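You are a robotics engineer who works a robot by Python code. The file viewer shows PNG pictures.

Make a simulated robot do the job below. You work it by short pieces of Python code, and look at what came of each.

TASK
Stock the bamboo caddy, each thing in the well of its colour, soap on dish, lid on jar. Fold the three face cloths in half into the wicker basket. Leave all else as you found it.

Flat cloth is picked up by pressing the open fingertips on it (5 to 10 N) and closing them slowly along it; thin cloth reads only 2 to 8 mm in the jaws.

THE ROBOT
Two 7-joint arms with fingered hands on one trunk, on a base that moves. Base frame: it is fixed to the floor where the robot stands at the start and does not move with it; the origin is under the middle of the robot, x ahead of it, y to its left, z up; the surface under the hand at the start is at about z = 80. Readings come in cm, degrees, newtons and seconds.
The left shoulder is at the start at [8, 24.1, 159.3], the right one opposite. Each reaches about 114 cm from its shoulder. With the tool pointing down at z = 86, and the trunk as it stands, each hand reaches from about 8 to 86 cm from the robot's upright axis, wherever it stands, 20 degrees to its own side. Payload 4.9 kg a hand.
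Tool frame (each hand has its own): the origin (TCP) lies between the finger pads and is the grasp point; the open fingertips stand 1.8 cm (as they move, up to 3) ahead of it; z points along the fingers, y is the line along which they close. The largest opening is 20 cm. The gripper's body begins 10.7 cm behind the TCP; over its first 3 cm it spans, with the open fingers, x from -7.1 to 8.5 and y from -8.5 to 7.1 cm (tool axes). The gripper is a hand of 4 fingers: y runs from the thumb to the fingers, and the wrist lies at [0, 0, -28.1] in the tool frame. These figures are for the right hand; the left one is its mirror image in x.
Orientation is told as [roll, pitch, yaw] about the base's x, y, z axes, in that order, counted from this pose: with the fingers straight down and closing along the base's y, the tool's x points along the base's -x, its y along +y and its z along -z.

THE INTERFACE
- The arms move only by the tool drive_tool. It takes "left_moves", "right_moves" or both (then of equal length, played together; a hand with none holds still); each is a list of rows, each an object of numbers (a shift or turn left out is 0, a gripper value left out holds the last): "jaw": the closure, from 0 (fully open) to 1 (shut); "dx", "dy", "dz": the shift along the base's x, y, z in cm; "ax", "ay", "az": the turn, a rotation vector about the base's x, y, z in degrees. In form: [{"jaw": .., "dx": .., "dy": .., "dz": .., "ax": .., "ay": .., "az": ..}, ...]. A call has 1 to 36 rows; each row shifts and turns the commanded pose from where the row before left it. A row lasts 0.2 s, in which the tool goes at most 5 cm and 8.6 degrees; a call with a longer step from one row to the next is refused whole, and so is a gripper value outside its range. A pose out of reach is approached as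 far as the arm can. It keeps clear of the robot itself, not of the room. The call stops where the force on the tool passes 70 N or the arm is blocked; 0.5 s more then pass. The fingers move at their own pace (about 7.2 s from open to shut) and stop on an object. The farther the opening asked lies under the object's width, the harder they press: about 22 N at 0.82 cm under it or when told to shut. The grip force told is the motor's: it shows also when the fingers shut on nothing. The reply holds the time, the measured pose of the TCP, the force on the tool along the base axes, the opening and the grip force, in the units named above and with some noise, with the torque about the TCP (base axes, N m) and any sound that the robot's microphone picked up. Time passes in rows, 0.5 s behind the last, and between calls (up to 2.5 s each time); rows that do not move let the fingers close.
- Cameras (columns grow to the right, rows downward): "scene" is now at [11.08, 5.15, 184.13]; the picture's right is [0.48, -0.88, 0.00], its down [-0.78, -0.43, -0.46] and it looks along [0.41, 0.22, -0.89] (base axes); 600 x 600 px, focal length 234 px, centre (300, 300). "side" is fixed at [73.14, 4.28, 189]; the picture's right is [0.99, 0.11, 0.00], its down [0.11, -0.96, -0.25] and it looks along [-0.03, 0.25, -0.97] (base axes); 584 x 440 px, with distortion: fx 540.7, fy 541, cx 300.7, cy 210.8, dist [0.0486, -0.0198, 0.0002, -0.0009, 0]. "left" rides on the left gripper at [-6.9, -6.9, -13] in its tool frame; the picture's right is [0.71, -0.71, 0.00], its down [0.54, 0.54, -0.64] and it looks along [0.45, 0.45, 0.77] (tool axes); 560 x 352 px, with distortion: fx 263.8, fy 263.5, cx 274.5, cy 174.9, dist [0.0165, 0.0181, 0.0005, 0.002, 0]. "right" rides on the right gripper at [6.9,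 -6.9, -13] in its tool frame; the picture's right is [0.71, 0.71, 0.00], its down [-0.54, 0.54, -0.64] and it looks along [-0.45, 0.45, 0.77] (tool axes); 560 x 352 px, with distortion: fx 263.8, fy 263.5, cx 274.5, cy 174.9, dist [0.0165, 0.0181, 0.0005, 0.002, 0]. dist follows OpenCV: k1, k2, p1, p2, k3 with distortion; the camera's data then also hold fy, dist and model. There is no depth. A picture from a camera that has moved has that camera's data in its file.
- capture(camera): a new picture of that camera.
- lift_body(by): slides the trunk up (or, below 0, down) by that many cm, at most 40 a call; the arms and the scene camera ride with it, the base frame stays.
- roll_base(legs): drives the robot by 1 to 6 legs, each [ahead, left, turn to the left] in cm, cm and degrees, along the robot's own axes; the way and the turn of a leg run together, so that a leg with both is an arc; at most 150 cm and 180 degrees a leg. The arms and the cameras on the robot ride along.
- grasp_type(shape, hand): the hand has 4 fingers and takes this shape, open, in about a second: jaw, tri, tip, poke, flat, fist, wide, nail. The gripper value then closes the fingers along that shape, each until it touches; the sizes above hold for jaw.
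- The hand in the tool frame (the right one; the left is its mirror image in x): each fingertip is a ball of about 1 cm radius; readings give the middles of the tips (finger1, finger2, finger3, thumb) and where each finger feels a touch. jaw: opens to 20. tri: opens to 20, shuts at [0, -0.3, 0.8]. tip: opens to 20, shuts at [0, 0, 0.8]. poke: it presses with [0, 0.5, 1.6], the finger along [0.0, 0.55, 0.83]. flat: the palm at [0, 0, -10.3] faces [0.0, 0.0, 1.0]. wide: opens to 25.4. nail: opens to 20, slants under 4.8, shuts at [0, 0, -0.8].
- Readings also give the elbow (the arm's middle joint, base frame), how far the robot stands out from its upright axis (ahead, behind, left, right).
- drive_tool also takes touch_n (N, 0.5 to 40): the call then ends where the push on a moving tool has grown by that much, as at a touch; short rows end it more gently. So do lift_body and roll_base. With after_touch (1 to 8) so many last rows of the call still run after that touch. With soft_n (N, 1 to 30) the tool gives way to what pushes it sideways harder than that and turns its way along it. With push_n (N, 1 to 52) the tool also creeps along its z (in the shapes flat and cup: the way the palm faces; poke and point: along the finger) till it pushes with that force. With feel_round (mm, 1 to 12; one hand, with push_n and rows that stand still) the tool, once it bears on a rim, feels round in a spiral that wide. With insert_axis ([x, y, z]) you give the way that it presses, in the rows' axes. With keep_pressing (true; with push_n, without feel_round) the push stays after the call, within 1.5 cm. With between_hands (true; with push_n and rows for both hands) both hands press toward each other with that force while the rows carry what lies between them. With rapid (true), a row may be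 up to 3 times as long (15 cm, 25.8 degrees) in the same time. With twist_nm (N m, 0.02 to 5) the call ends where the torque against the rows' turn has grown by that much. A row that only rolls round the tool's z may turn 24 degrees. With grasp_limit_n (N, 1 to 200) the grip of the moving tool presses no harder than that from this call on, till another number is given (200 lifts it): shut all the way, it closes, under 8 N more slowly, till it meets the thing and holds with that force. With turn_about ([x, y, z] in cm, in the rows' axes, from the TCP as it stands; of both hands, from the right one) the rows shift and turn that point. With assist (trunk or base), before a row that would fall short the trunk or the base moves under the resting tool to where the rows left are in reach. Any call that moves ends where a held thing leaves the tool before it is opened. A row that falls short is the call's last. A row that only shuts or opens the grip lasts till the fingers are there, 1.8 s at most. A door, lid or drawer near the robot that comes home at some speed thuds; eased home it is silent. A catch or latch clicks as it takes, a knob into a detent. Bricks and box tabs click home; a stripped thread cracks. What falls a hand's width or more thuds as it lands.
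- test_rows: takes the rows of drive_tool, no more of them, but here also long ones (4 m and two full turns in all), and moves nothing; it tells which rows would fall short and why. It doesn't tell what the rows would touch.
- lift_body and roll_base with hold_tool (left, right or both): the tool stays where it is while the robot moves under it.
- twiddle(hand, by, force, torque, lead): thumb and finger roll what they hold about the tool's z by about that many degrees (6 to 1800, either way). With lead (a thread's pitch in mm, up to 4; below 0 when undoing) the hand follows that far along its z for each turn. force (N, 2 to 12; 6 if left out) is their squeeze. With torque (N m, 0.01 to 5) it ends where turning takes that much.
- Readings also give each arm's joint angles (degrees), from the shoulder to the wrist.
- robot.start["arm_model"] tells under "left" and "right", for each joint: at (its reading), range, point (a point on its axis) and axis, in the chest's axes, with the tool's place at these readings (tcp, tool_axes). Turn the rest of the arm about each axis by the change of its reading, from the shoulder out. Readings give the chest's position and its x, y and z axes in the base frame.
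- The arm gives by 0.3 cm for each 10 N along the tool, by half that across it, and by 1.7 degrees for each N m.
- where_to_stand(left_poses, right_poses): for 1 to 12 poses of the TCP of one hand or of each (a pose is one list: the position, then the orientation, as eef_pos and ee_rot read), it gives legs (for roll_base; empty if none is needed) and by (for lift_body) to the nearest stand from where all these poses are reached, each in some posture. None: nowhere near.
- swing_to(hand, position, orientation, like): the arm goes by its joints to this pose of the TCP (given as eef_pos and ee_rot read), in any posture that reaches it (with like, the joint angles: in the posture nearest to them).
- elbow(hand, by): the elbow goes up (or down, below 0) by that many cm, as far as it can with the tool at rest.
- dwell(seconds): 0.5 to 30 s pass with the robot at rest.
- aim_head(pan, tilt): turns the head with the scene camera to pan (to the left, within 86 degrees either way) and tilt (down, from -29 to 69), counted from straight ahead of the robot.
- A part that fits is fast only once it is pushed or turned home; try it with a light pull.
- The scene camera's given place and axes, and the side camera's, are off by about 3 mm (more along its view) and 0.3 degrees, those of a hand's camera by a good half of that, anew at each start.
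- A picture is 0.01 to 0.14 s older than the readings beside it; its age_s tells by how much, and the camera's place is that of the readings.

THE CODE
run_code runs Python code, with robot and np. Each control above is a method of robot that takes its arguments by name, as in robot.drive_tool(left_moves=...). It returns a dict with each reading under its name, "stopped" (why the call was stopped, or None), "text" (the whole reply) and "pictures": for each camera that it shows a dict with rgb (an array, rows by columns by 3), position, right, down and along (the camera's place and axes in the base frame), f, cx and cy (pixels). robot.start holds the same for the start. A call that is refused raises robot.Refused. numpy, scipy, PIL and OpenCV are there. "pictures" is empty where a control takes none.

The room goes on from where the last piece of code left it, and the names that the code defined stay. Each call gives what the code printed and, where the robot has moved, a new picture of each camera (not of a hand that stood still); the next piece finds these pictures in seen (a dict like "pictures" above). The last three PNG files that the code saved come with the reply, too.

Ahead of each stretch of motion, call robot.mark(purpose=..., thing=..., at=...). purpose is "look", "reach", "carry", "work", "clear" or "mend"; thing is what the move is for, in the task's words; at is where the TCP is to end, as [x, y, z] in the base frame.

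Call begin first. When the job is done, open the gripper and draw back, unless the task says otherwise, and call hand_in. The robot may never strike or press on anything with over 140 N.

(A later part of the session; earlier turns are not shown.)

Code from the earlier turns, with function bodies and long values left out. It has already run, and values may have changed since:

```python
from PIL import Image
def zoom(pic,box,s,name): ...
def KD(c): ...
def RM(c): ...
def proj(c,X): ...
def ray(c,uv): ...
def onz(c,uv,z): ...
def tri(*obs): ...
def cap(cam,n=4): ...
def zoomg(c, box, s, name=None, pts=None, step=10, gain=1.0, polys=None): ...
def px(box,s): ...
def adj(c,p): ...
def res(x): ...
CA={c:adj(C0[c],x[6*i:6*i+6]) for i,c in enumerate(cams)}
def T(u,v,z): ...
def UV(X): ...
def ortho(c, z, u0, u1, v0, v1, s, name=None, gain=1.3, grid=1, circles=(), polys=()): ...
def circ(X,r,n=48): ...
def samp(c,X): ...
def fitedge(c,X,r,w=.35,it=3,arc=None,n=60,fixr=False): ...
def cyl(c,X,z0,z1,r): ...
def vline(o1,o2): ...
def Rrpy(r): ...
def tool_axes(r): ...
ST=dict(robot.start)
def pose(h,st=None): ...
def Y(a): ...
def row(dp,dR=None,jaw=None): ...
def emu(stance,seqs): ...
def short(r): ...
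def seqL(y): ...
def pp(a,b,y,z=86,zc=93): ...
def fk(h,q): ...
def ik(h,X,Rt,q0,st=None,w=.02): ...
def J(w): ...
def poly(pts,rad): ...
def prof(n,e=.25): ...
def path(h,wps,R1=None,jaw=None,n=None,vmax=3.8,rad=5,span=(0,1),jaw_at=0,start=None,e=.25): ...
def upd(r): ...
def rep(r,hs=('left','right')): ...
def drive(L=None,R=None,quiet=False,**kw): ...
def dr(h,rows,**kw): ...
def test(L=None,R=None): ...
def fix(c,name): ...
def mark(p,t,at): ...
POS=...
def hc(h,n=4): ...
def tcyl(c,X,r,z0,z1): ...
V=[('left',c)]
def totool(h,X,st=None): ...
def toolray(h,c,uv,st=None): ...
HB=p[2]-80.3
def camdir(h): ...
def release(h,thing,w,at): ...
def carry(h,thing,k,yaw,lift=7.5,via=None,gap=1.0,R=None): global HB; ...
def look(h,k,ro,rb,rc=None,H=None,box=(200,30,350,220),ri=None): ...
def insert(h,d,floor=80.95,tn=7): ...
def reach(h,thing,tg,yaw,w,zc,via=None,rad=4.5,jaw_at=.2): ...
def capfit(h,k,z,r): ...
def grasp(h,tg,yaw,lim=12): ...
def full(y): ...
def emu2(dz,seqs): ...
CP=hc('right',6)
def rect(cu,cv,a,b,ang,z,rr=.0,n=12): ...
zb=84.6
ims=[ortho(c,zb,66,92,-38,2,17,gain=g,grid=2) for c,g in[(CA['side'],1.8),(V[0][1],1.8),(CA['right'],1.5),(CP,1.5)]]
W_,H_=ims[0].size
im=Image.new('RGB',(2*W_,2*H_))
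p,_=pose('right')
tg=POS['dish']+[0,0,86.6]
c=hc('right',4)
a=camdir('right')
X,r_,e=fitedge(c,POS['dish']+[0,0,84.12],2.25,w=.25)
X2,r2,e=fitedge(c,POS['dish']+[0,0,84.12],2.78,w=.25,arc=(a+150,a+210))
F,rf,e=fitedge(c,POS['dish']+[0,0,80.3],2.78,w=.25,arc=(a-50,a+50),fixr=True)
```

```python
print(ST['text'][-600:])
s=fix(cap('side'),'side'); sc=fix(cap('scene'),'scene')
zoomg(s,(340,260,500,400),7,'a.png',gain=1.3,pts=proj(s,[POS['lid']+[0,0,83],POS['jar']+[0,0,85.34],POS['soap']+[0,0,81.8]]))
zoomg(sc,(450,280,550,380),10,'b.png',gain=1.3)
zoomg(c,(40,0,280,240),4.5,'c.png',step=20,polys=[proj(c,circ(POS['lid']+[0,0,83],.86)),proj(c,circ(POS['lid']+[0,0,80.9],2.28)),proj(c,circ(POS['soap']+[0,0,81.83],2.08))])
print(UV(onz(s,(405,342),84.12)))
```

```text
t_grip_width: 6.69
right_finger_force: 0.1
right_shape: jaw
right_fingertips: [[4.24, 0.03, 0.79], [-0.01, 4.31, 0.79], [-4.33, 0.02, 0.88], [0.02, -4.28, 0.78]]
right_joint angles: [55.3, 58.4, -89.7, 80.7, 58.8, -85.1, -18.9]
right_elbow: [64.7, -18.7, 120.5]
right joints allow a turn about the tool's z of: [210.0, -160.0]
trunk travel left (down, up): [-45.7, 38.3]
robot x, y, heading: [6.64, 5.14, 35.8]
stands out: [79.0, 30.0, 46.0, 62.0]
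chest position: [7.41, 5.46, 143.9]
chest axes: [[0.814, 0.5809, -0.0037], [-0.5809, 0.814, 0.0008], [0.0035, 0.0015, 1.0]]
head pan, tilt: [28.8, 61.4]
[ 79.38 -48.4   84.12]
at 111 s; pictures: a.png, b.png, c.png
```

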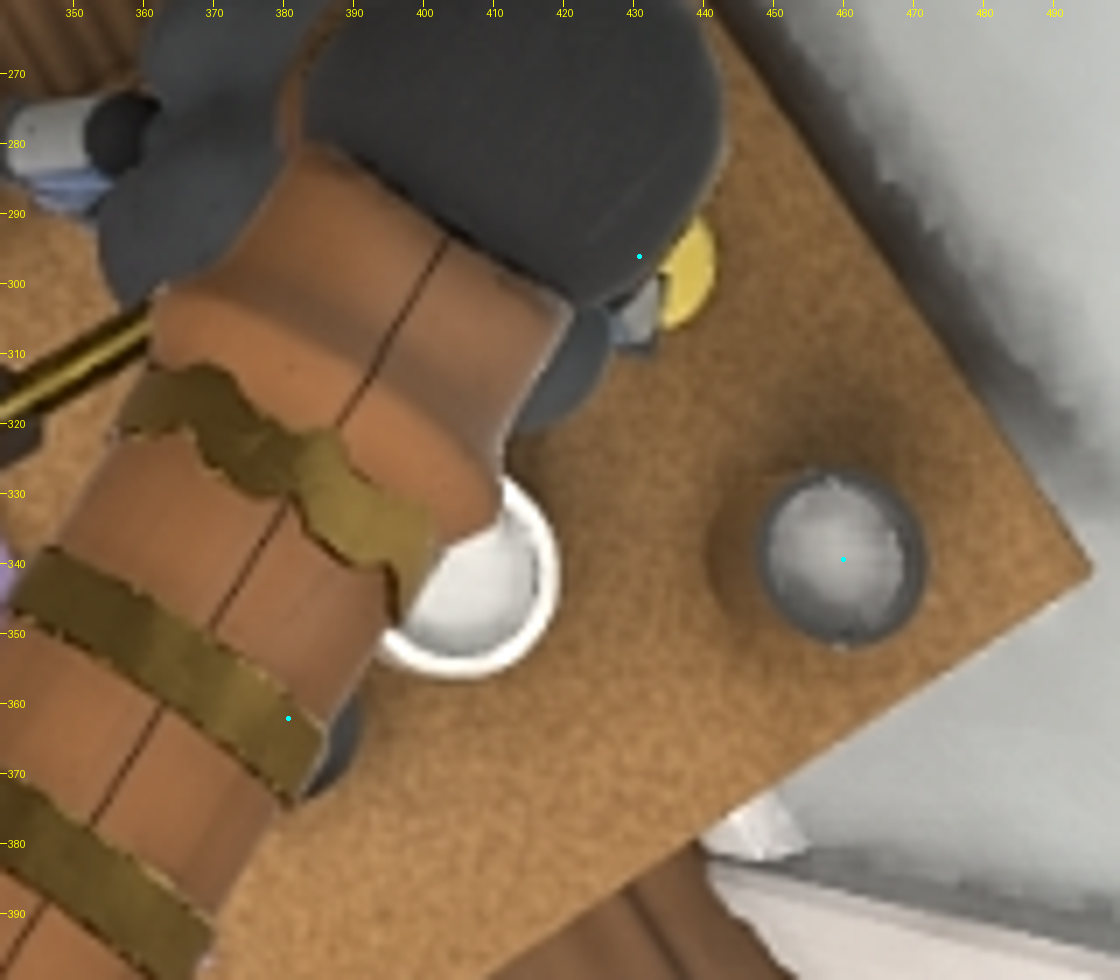

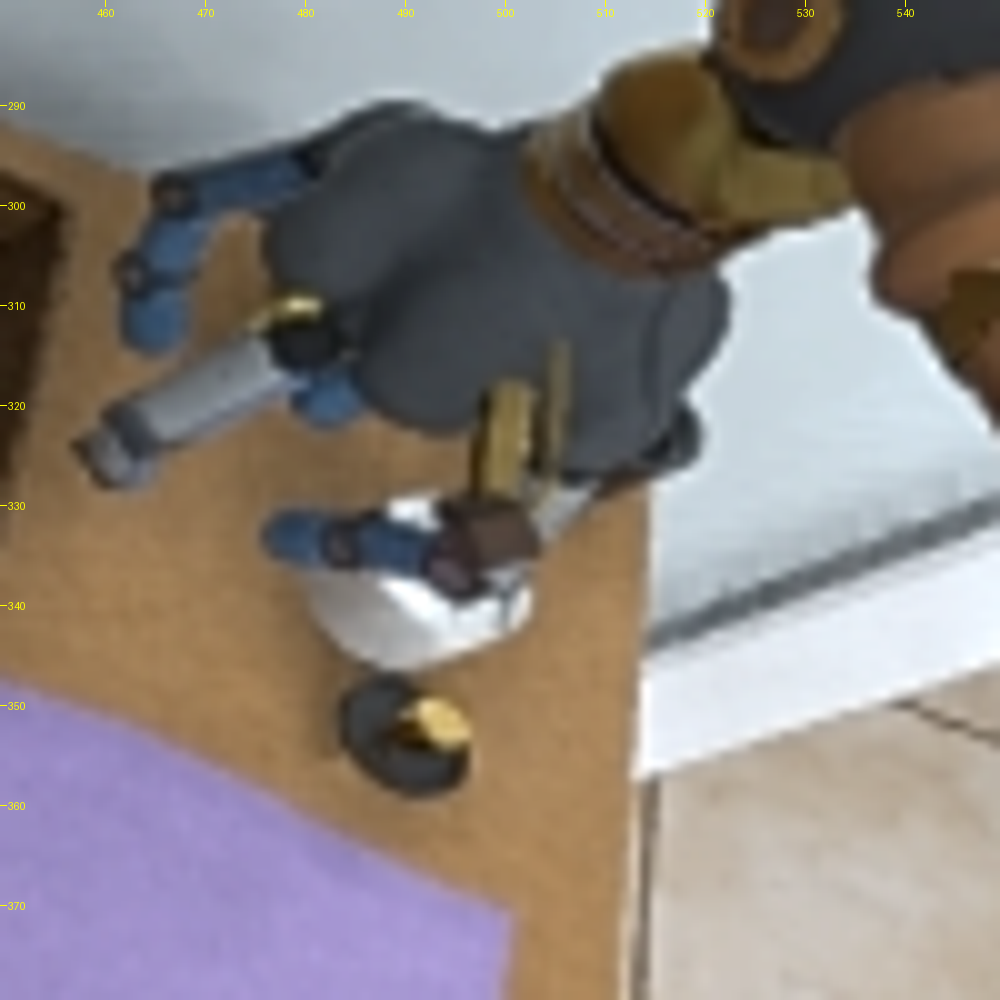

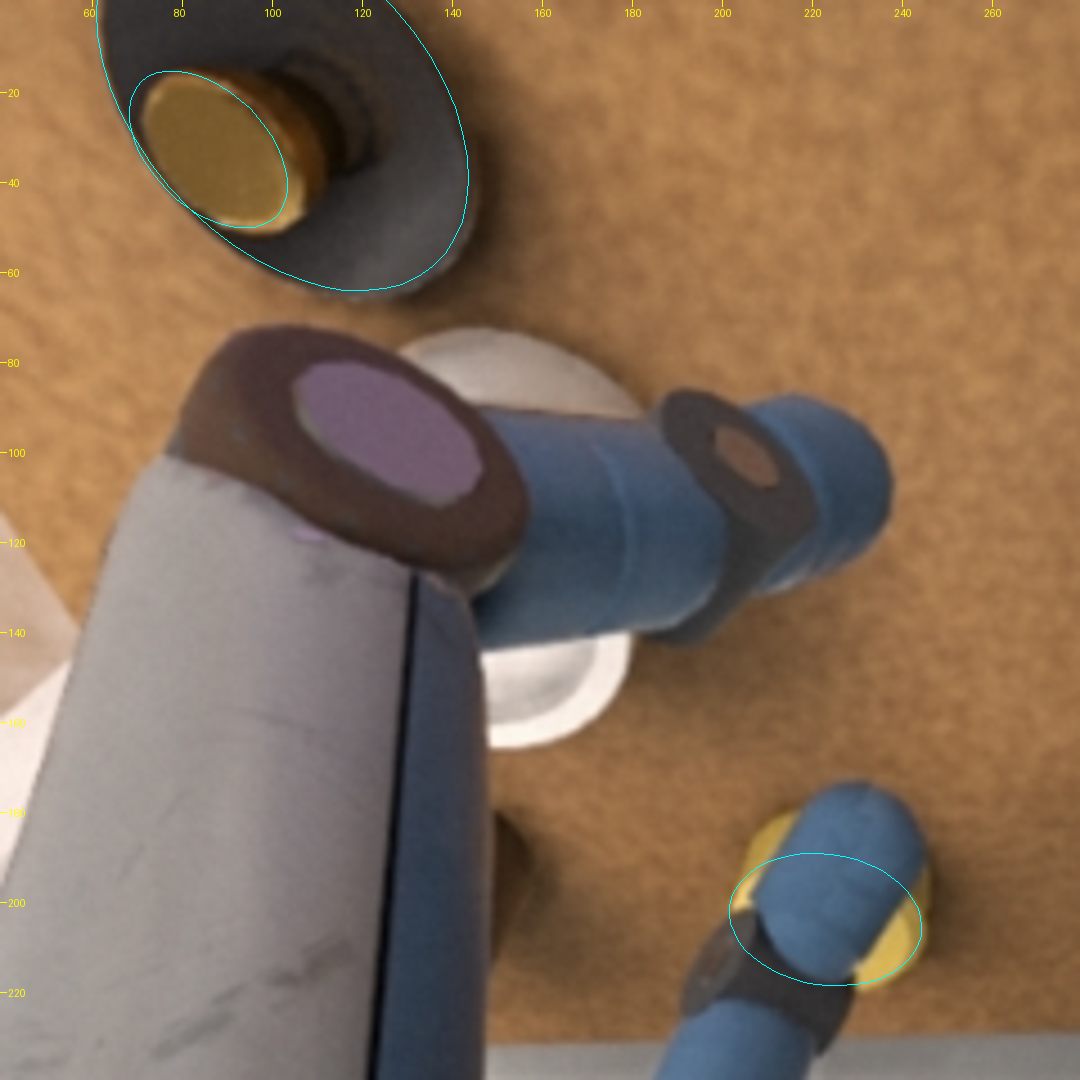

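```python
X,r_,e=fitedge(s,T(79.35,-48.3,84.12),2.81,w=.3,arc=(-140,30),fixr=True); print(UV(X),e)
POS['dish']=np.r_[X[:2],0]
tg=POS['dish']+[0,0,86.4]
p,_=pose('right')
rows=path('right',[(p+tg)/2+[0,0,2.6],tg],-8.7,n=7,rad=5); print(test(R=rows))
mark('mend','soap dish',POS['dish']+[0,0,84.4])
drive(R=rows)
c=hc('right',4); a=camdir('right')
X,r_,e=fitedge(c,POS['dish']+[0,0,84.12],2.25,w=.25); print('inner',UV(X),r_,e)
F,rf,e=fitedge(c,POS['dish']+[0,0,80.3],2.78,w=.25,arc=(a-50,a+50),fixr=True); print('foot',UV(F),rf,e)
zoomg(c,(170,40,380,220),5,'a.png',polys=[proj(c,circ(X,r_)),proj(c,circ(X,2.78)),proj(c,circ(F,2.78))],gain=.9)
```

```text
[ 79.4  -48.11  84.12] 0.015799330592700445
ok
t 113.1 stopped: None
right uvz [ 79.41 -48.18  86.35] rot [0.2, 0.0, -8.5] F [-1.8, 0.8, 0.7] tq [-0.2, -0.37, -0.05] w 6.69 gf 0.1 
   tips [[4.24, 0.03, 0.79], [-0.01, 4.31, 0.79], [-4.33, 0.02, 0.88], [0.02, -4.28, 0.78]] 
   q [60.2, 59.8, -89.1, 75.5, 60.4, -83.2, -29.3]
   right joints allow a turn about the tool's z of : [220.0, -150.0]
inner [ 79.44 -48.11  84.12] 2.30241081787659 0.008196399693671808
foot [ 79.44 -48.11  80.3 ] 2.78 0.012170638930065314
at 113 s; pictures: scene, right, side, a.png
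```

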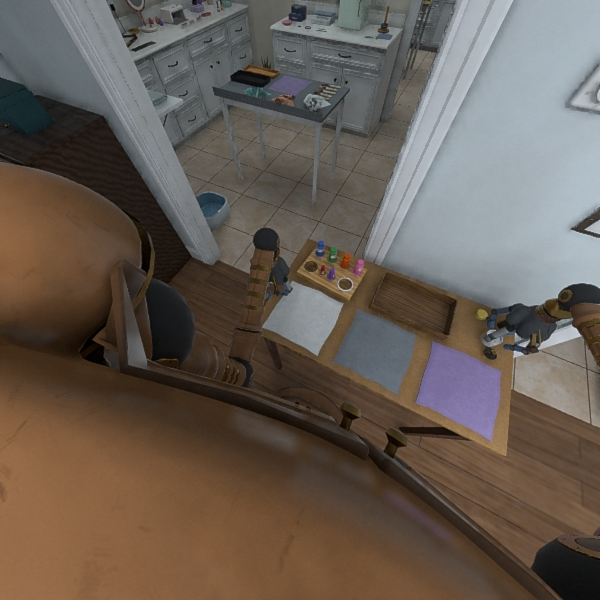

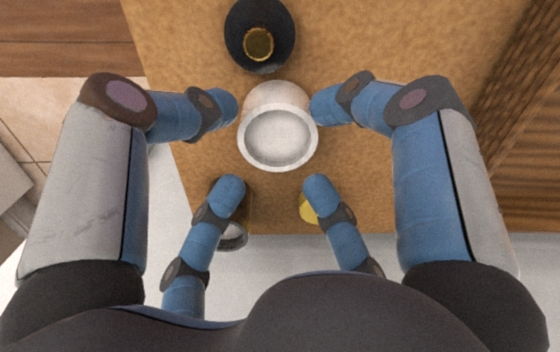

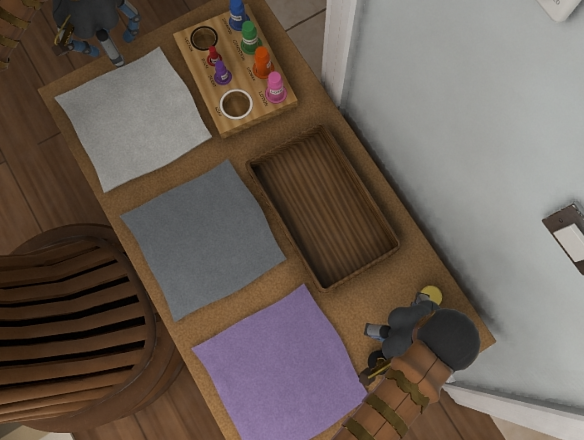

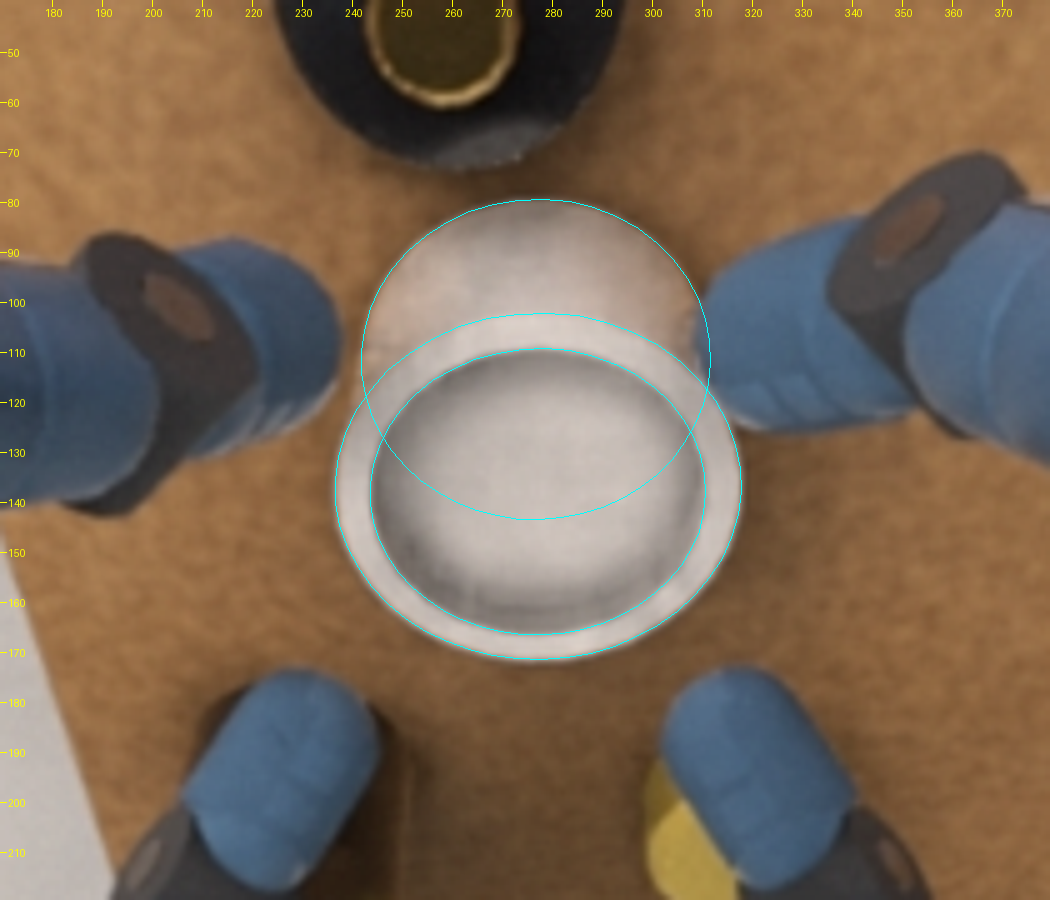

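```python
tg=T(79.44,-48.13,84.33)
mark('reach','soap dish',tg)
rows=path('right',[tg],-8.7,n=4)+[{'jaw':1.0}]
drive(R=rows,grasp_limit_n=12)
```

```text
t 115.8 stopped: None
right uvz [ 79.46 -48.09  84.27] rot [0.0, -0.2, -8.8] F [-2.4, 0.2, 0.9] tq [-0.19, -0.51, -0.04] w 5.24 gf 12.0 
   tips [[3.56, 0.04, 0.69], [-0.03, 3.48, 0.84], [-3.29, -0.05, 0.61], [-0.03, -3.4, 0.68]] 
   q [59.4, 59.2, -90.4, 73.4, 60.1, -81.0, -29.2]
   right_touch : [[2.96, -0.15, 0.92], [-0.09, 2.88, 0.86], [-2.6, 0.03, 0.76], [0.1, -2.73, 0.86]]
   right joints allow a turn about the tool's z of : [220.0, -140.0]
at 116 s; pictures: scene, right, side
```

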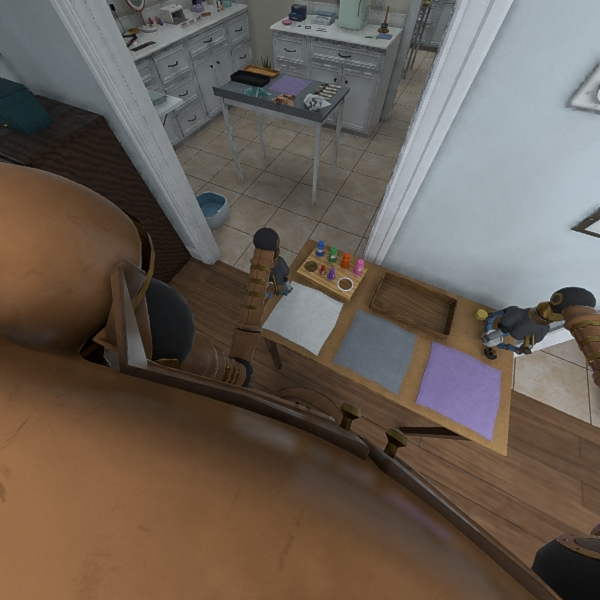

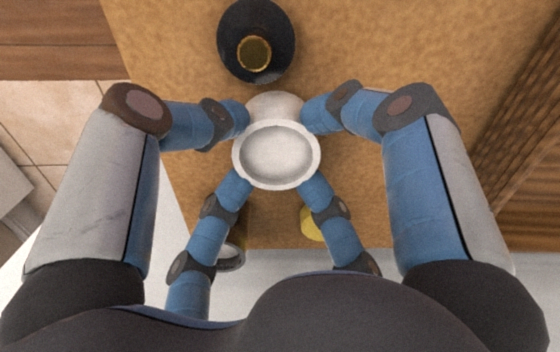

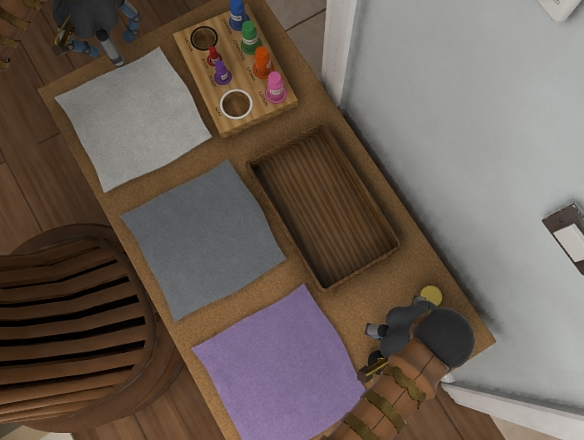

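```python
carry('right','soap dish','white',-8.7,lift=8.5,via=[T(75,-12,0)])
d=look('right','white',3.45,2.78,box=(190,40,360,220))
c=V[-1][1]; p,_=pose('right')
X,r_,e=fitedge(c,p-[0,0,HB-3.82],2.3,w=.25); print('inner',UV(X),r_,e)
```

```text
23 ok
t 121.6 stopped: None
right uvz [75.02 11.03 88.17] rot [-0.1, 0.2, -8.8] F [-0.9, -1.4, -0.5] tq [0.18, -0.26, 0.06] w 5.17 gf 12.0 
   tips [[3.56, 0.04, 0.69], [-0.03, 3.48, 0.84], [-3.28, 0.05, 0.76], [-0.03, -3.4, 0.68]] 
   q [6.9, 56.8, -81.7, 75.1, 55.9, -88.5, 20.4]
   right_touch : [[2.94, -0.11, 0.98], [0.0, 2.8, 0.99], [-2.59, 0.05, 0.92], [-0.03, -2.59, 0.88]]
   right joints allow a turn about the tool's z of : [170.0, -200.0]
ring free [75.   11.11 83.15] 3.489 0.01
ring [74.95 11.11 83.15] model [75.01 11.06 83.15] 0.009
foot [74.98 11.02 84.2 ] 0.014 tcp [75.02 11.03 88.17]
corr uv [-0.03  0.09  0.  ]
inner [75.01 10.99 88.02] 2.2927105804615002 0.012272552334419373
at 122 s; pictures: scene, right, side, a.png
```

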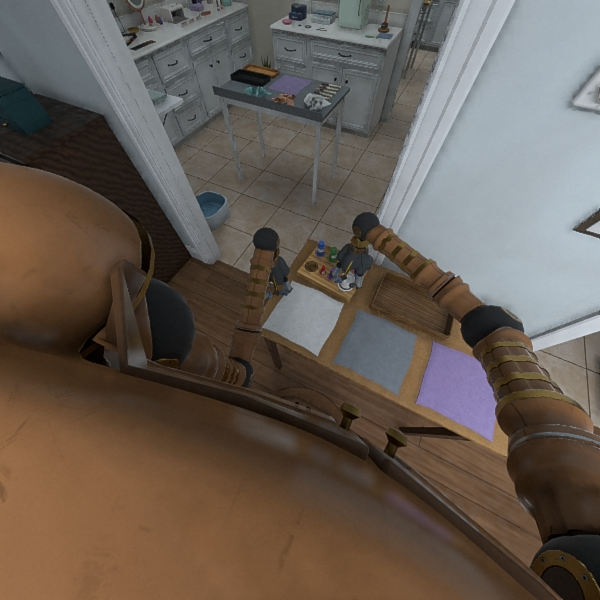

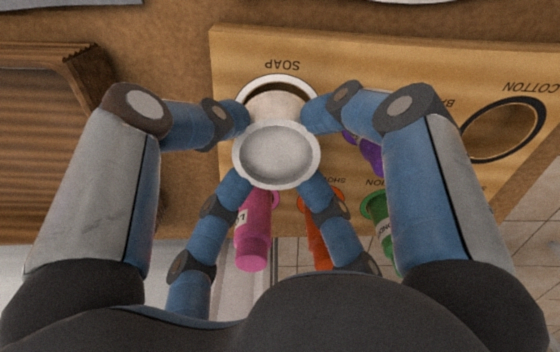

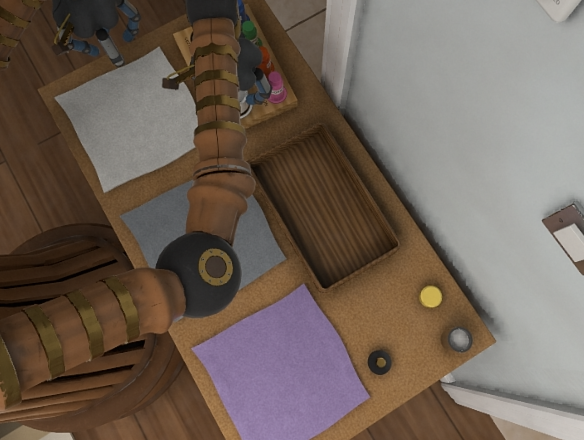

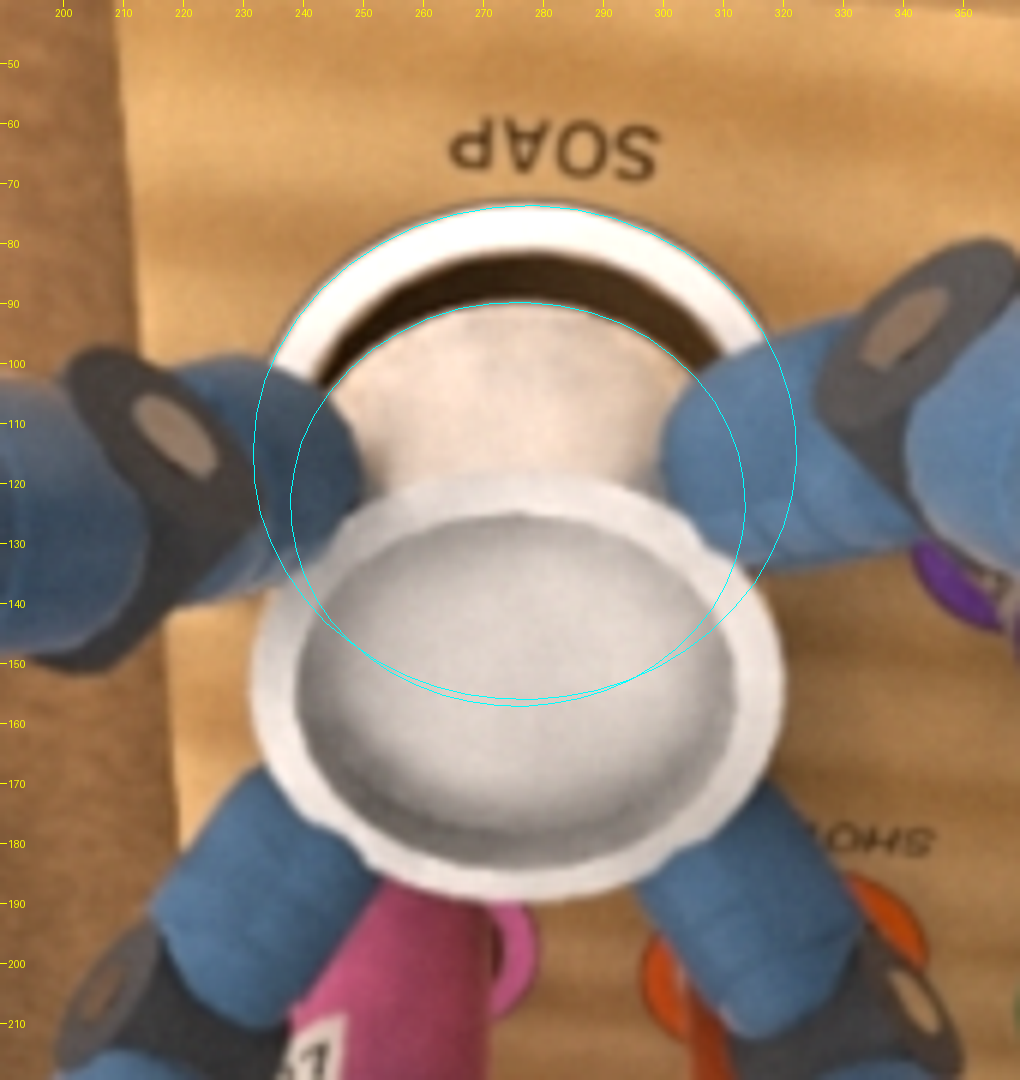

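```python
r=insert('right',T(0,.08,0),floor=81.05)
```

```text
t 123.6 stopped: None
right uvz [75.03 11.11 85.06] rot [-0.1, 0.1, -8.9] F [-1.0, 0.9, 3.5] tq [-0.17, -0.48, -0.02] w 5.21 gf 12.1 
   tips [[3.56, 0.04, 0.69], [-0.03, 3.48, 0.84], [-3.28, 0.01, 0.65], [-0.03, -3.4, 0.68]] 
   q [5.9, 55.1, -82.0, 71.8, 54.5, -85.9, 19.0]
   right_touch : [[2.89, -0.03, 0.87], [0.07, 2.76, 0.85], [-2.61, -0.03, 0.79], [-0.07, -2.66, 0.92]]
   right joints allow a turn about the tool's z of : [170.0, -190.0]
foot z 81.09
at 124 s; pictures: scene, right, side
```

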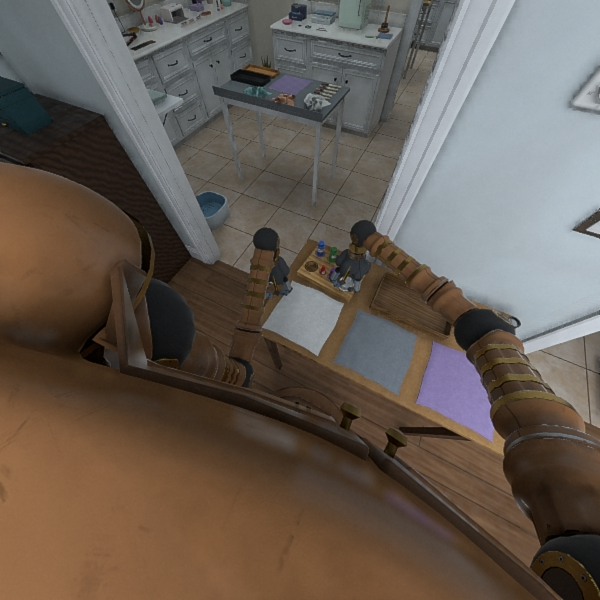

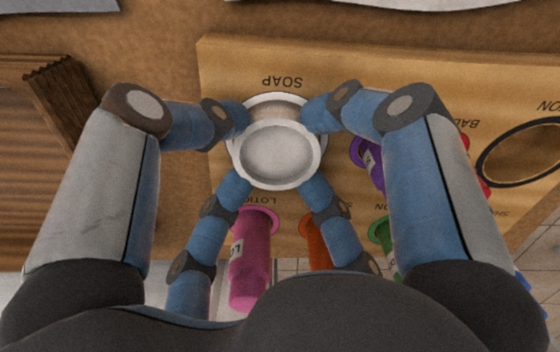

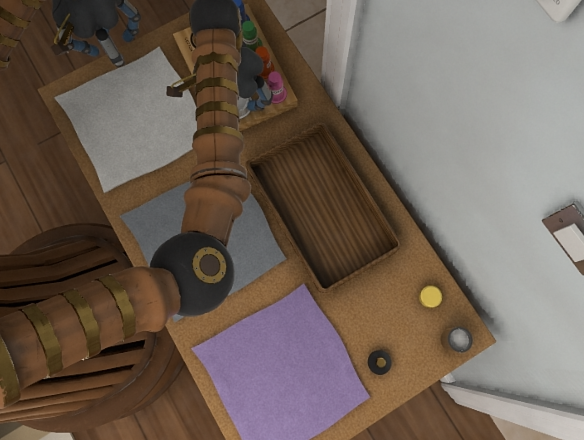

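```python
p,_=pose('right')
release('right','soap dish',6.7,p+[0,0,8])
tg=POS['jar']+[0,0,88.0]
reach('right','cotton jar',tg,-8.7,6.0,94.5,via=[T(76,-18,0)],rad=4.5,jaw_at=.3)
c=hc('right',4); a=camdir('right')
X,r_,e=fitedge(c,POS['jar']+[0,0,85.3],2.25,w=.3,arc=(a+80,a+280)); print('rim',UV(X),r_,e)
F,rf,e=fitedge(c,POS['jar']+[0,0,80.3],2.25,w=.25,arc=(a-50,a+50),fixr=True); print('foot',UV(F),rf,e)
zoomg(c,(190,40,360,200),6,'a.png',polys=[proj(c,circ(X,r_)),proj(c,circ(F,2.25))],gain=1.4)
```

```text
26 ok
t 132.0 stopped: None
right uvz [ 88.25 -52.93  87.83] rot [-0.3, -0.1, -8.8] F [-1.2, 0.2, -1.1] tq [-0.09, -0.28, -0.02] w 5.96 gf 0.1 
   tips [[4.03, -0.01, 0.84], [-0.04, 3.93, 0.8], [-3.99, 0.0, 0.72], [0.01, -3.97, 0.79]] 
   q [45.5, 64.6, -80.8, 48.6, 64.6, -79.9, -42.3]
   right joints allow a turn about the tool's z of : [220.0, -130.0]
rim [ 88.45 -52.87  85.3 ] 2.3130976055631436 0.013092434008877607
foot [ 88.21 -52.87  80.3 ] 2.25 0.017988608376178217
at 132 s; pictures: scene, right, side, a.png
```

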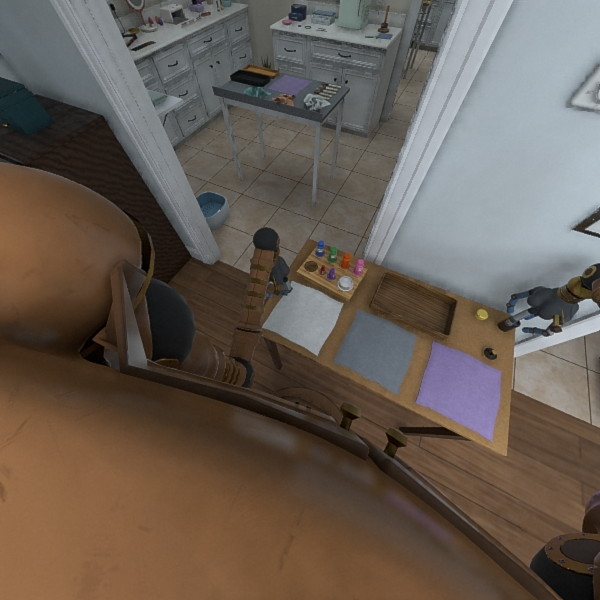

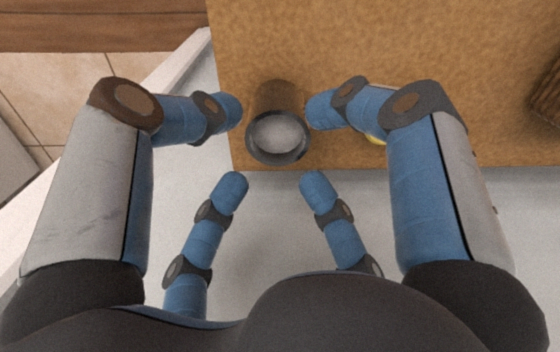

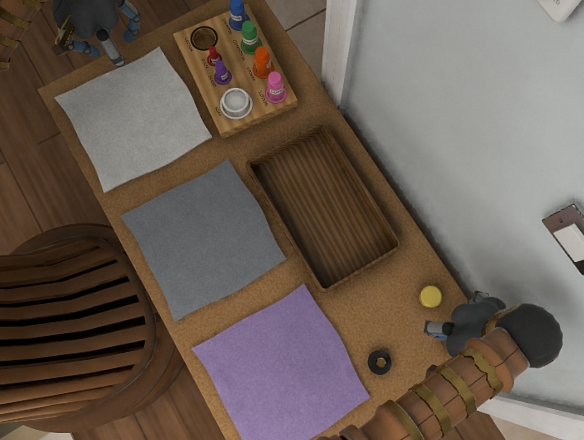

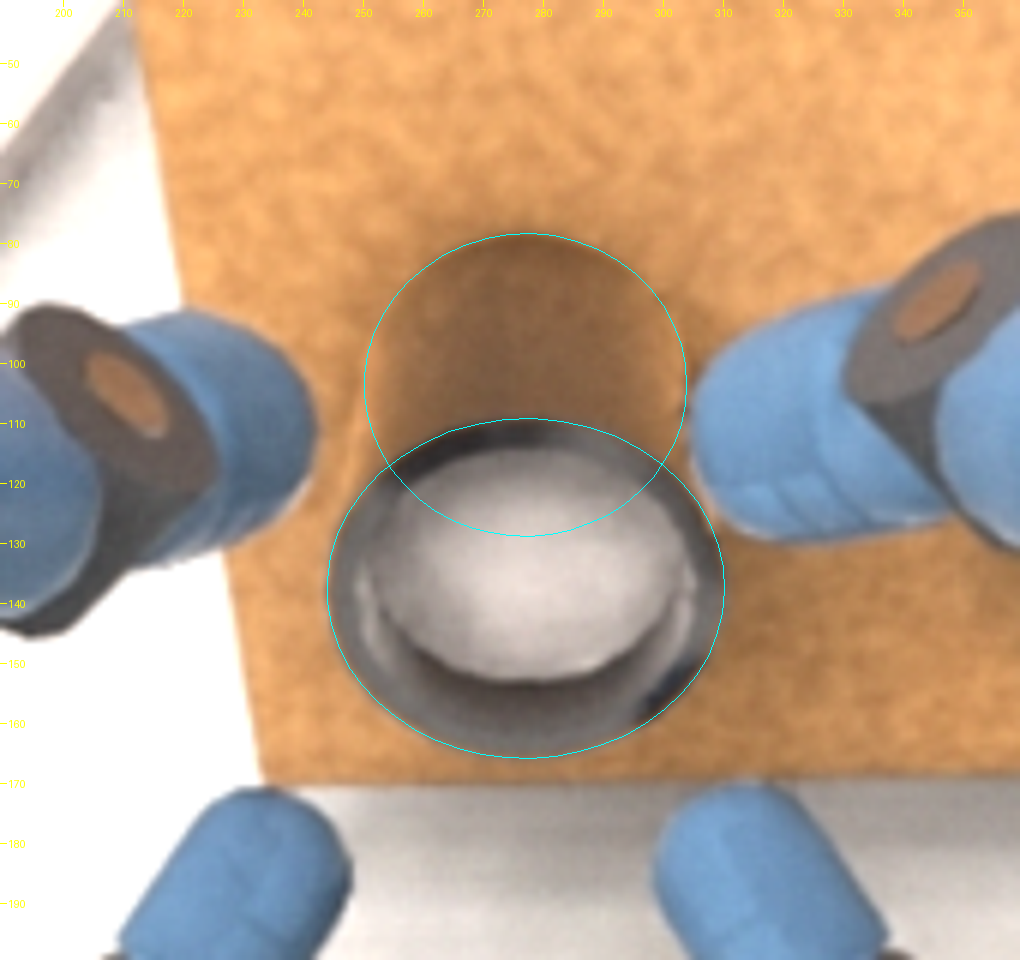

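```python
tg=T(88.27,-52.9,85.1)
mark('reach','cotton jar',tg)
rows=path('right',[tg],-8.7,n=4)+[{'jaw':1.0}]
drive(R=rows,grasp_limit_n=12)
assert ST['right_finger_force']>4 and ST['right_grip_width']>3.5
carry('right','cotton jar','black',-17,lift=10.5,via=[T(73,-5,0)])
d=look('right','black',3.0,2.27,box=(190,40,360,220))
c=V[-1][1]; p,_=pose('right'); a=camdir('right')
X,r_,e=fitedge(c,p-[0,0,HB-5.25],2.27,w=.25,arc=(a+140,a+220),fixr=True); print('rim',UV(X),r_,e)
```

```text
t 134.6 stopped: None
right uvz [ 88.27 -52.93  85.  ] rot [0.2, -0.1, -8.3] F [-1.8, -0.9, 1.4] tq [0.2, -0.35, -0.06] w 4.07 gf 12.1 
   tips [[3.02, -0.02, 0.84], [0.04, 3.09, 0.74], [-2.84, 0.02, 0.81], [0.01, -2.86, 0.86]] 
   q [43.9, 63.1, -80.2, 44.6, 64.2, -77.1, -45.0]
   right_touch : [[2.27, 0.01, 0.72], [0.04, 2.51, 0.65], [-2.2, 0.03, 0.68], [0.03, -2.07, 0.81]]
   right joints allow a turn about the tool's z of : [220.0, -120.0]
31 ok
t 142.0 stopped: None
right uvz [76.33 28.28 88.98] rot [-0.3, 0.0, -17.0] F [-1.4, 1.4, -0.9] tq [-0.3, -0.28, 0.06] w 4.07 gf 12.2 
   tips [[3.02, -0.02, 0.84], [0.02, 3.1, 0.73], [-2.9, 0.08, 0.67], [0.01, -2.86, 0.86]] 
   q [-22.5, 64.1, -71.5, 40.7, 59.5, -81.7, 23.7]
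   right_touch : [[2.23, -0.13, 0.81], [-0.01, 2.41, 0.69], [-2.24, 0.09, 0.6], [-0.07, -2.07, 0.81]]
   right joints allow a turn about the tool's z of : [150.0, -190.0]
ring free [76.3  28.34 83.15] 3.007 0.014
ring [76.29 28.35 83.15] model [76.34 28.24 83.15] 0.02
foot [76.46 28.17 84.28] 0.016 tcp [76.33 28.28 88.98]
corr uv [-0.17  0.17  0.  ]
rim [76.54 28.2  89.53] 2.27 0.01922603950756474
at 142 s; pictures: scene, right, side, a.png
```

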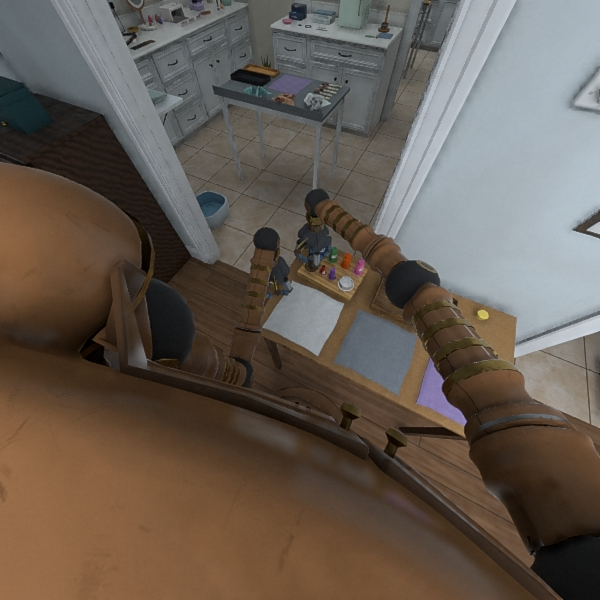

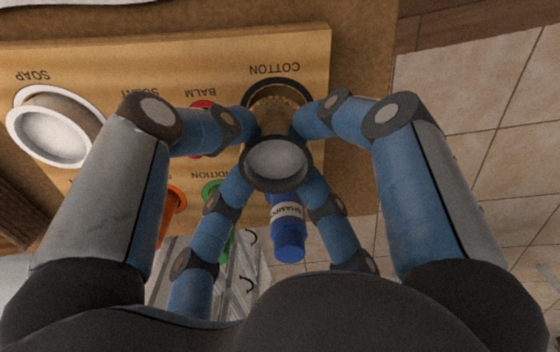

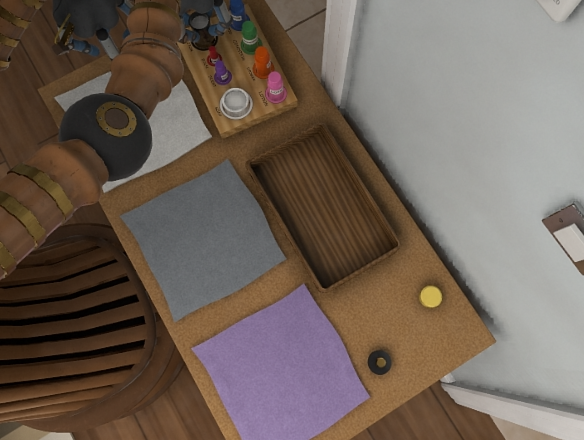

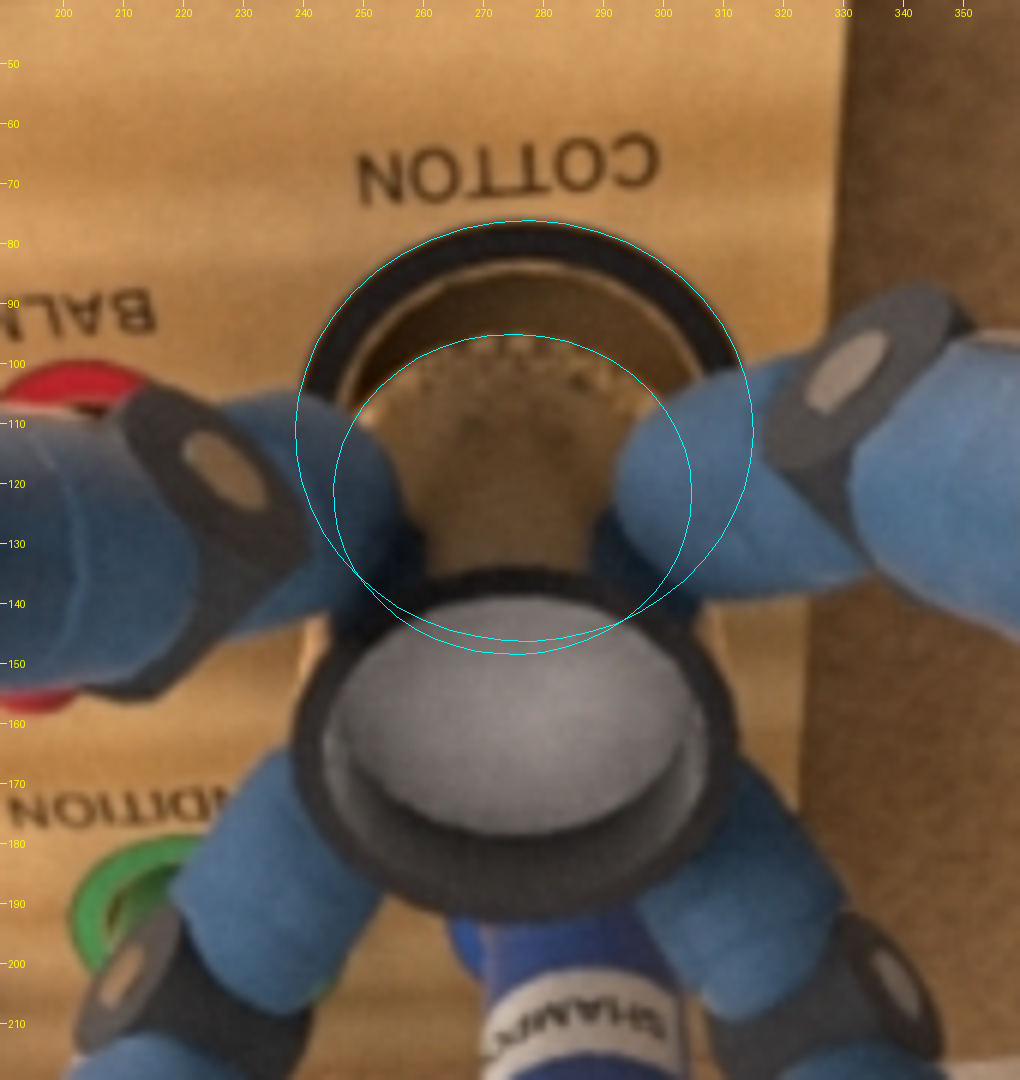

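```python
r=insert('right',T(-.13,.15,0),floor=81.03)
```

```text
t 144.0 stopped: None
right uvz [76.2  28.47 85.74] rot [-0.3, 0.0, -17.1] F [-1.7, 0.2, 3.1] tq [0.08, -0.39, 0.02] w 4.07 gf 12.0 
   tips [[3.02, -0.02, 0.84], [0.02, 3.1, 0.73], [-2.9, 0.08, 0.67], [0.01, -2.86, 0.86]] 
   q [-25.8, 63.2, -70.5, 33.9, 59.3, -78.0, 20.8]
   right_touch : [[2.26, 0.06, 0.85], [-0.01, 2.44, 0.69], [-2.26, -0.01, 0.62], [0.0, -2.1, 0.76]]
   right joints allow a turn about the tool's z of : [150.0, -190.0]
foot z 81.03999999999999
at 144 s; pictures: scene, right, side
```

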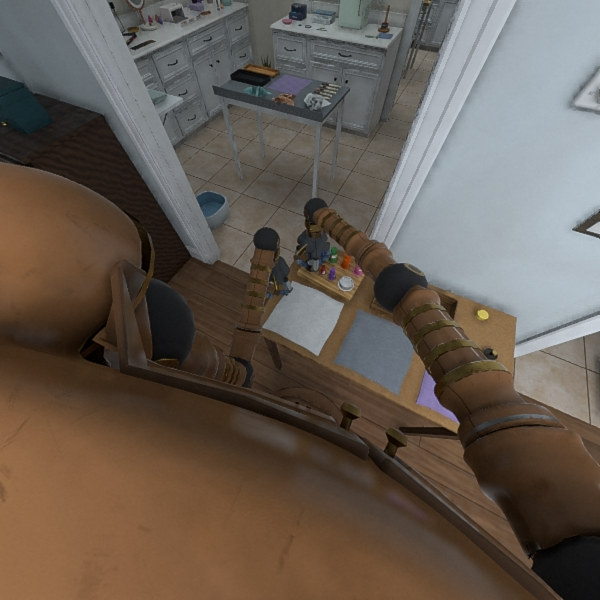

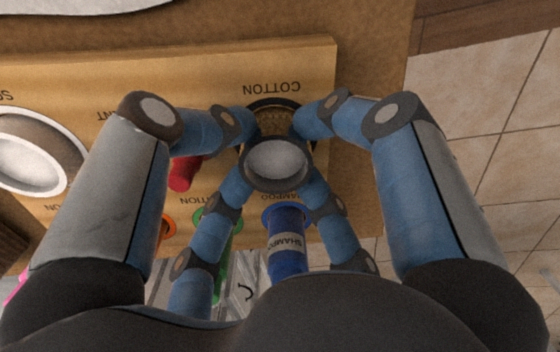

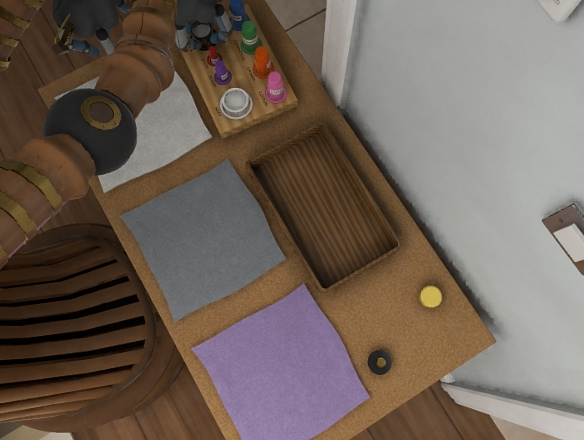

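```python
p,_=pose('right')
release('right','cotton jar',5.6,p+[0,0,9])
tg=POS['soap']+[0,0,84.6]
rows=path('right',[np.r_[p[:2],95.5],T(73,-3,95.5),POS['soap']+[0,0,90.5],tg],-8.7,J(5.8),rad=[4.5,22,3.5],span=(.1,.9),jaw_at=.3); print(len(rows),test(R=rows))
mark('reach','soap',POS['soap']+[0,0,82.3])
drive(R=rows)
c=hc('right',4); a=camdir('right')
X,r_,e=fitedge(c,POS['soap']+[0,0,81.9],2.08,w=.3,arc=(a+80,a+280)); print('top',UV(X),r_,e)
F,rf,e=fitedge(c,POS['soap']+[0,0,80.3],2.08,w=.25,arc=(a-60,a+60),fixr=True); print('foot',UV(F),rf,e)
zoomg(c,(190,40,360,200),6,'a.png',polys=[proj(c,circ(X,r_)),proj(c,circ(F,2.08))],gain=1.)
```

```text
29 ok
t 151.9 stopped: None
right uvz [ 88.87 -43.8   84.62] rot [0.0, 0.2, -9.0] F [-0.2, 0.6, 0.4] tq [-0.15, -0.09, -0.04] w 5.83 gf 0.0 
   tips [[3.9, -0.03, 0.8], [-0.04, 3.88, 0.84], [-3.78, 0.0, 0.81], [-0.06, -3.96, 0.76]] 
   q [41.5, 61.6, -82.2, 52.4, 62.8, -78.7, -33.9]
   right joints allow a turn about the tool's z of : [220.0, -140.0]
top [ 88.96 -43.71  81.9 ] 2.1007495092938098 0.020152386273035505
foot [ 89.01 -43.71  80.3 ] 2.08 0.008180637443964356
at 152 s; pictures: scene, right, side, a.png
```

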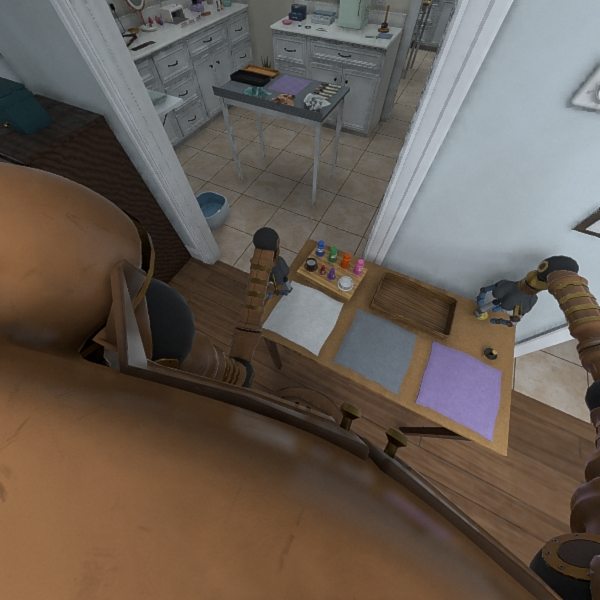

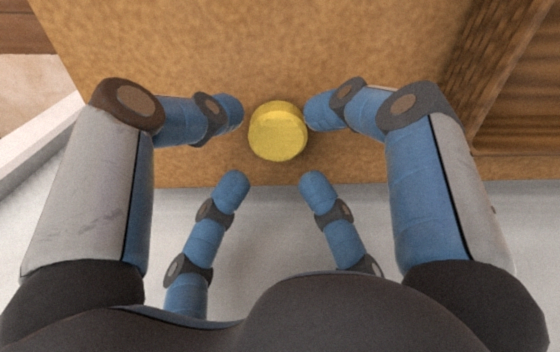

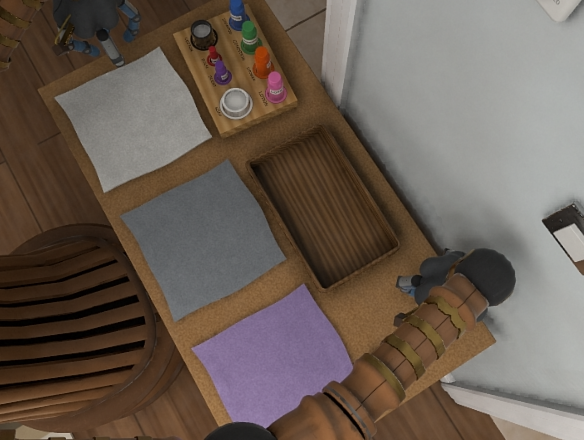

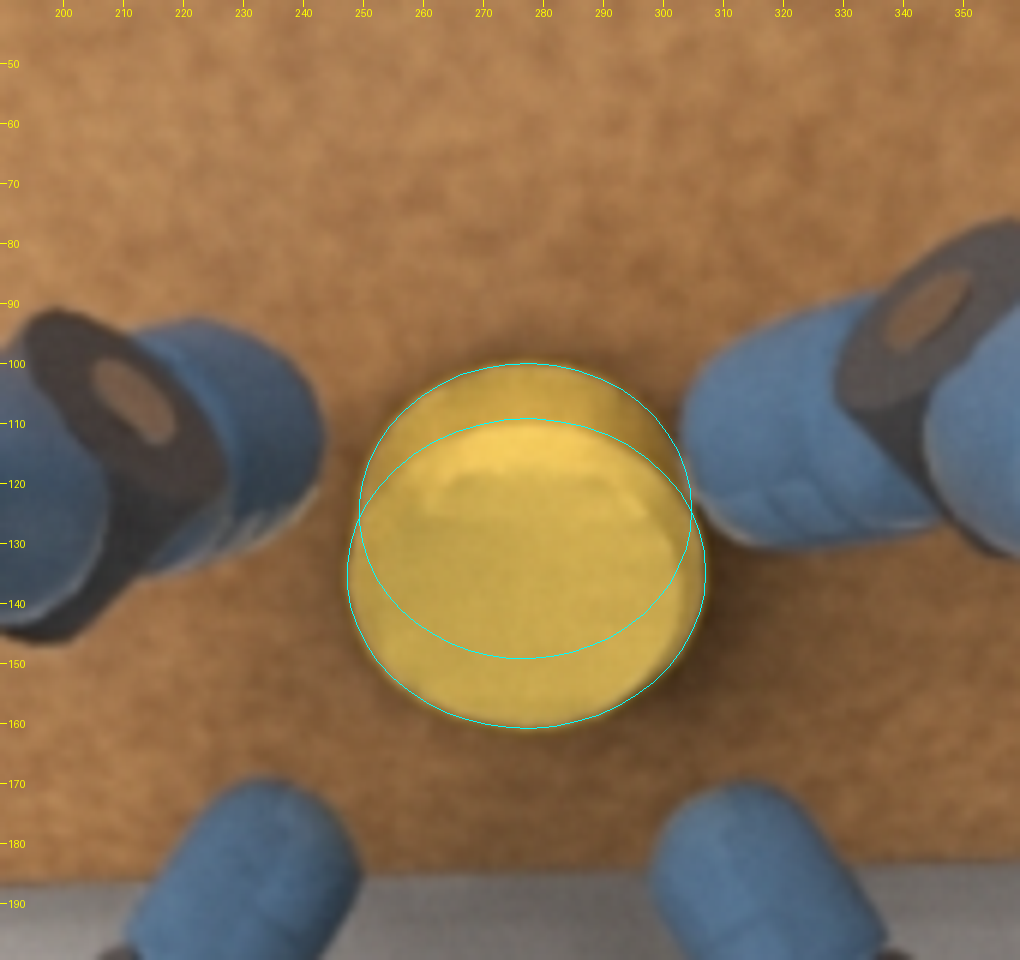

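```python
tg=T(88.97,-43.73,82.28)
rows=path('right',[tg],-8.7,n=5)+[{'jaw':1.0}]
drive(R=rows,grasp_limit_n=10)
```

```text
t 154.7 stopped: None
right uvz [ 89.02 -43.75  82.32] rot [0.3, -0.1, -8.4] F [-3.0, 0.4, 2.5] tq [-0.19, -0.57, 0.01] w 3.83 gf 10.1 
   tips [[2.8, -0.05, 0.88], [0.03, 3.03, 0.69], [-2.78, 0.04, 0.8], [-0.01, -2.63, 0.78]] 
   q [40.1, 60.4, -81.9, 49.1, 62.2, -76.2, -35.9]
   right_touch : [[2.12, 0.05, 0.74], [0.14, 2.18, 0.71], [-2.12, 0.03, 0.8], [-0.11, -1.88, 0.83]]
   right joints allow a turn about the tool's z of : [220.0, -130.0]
at 155 s; pictures: scene, right, side
```

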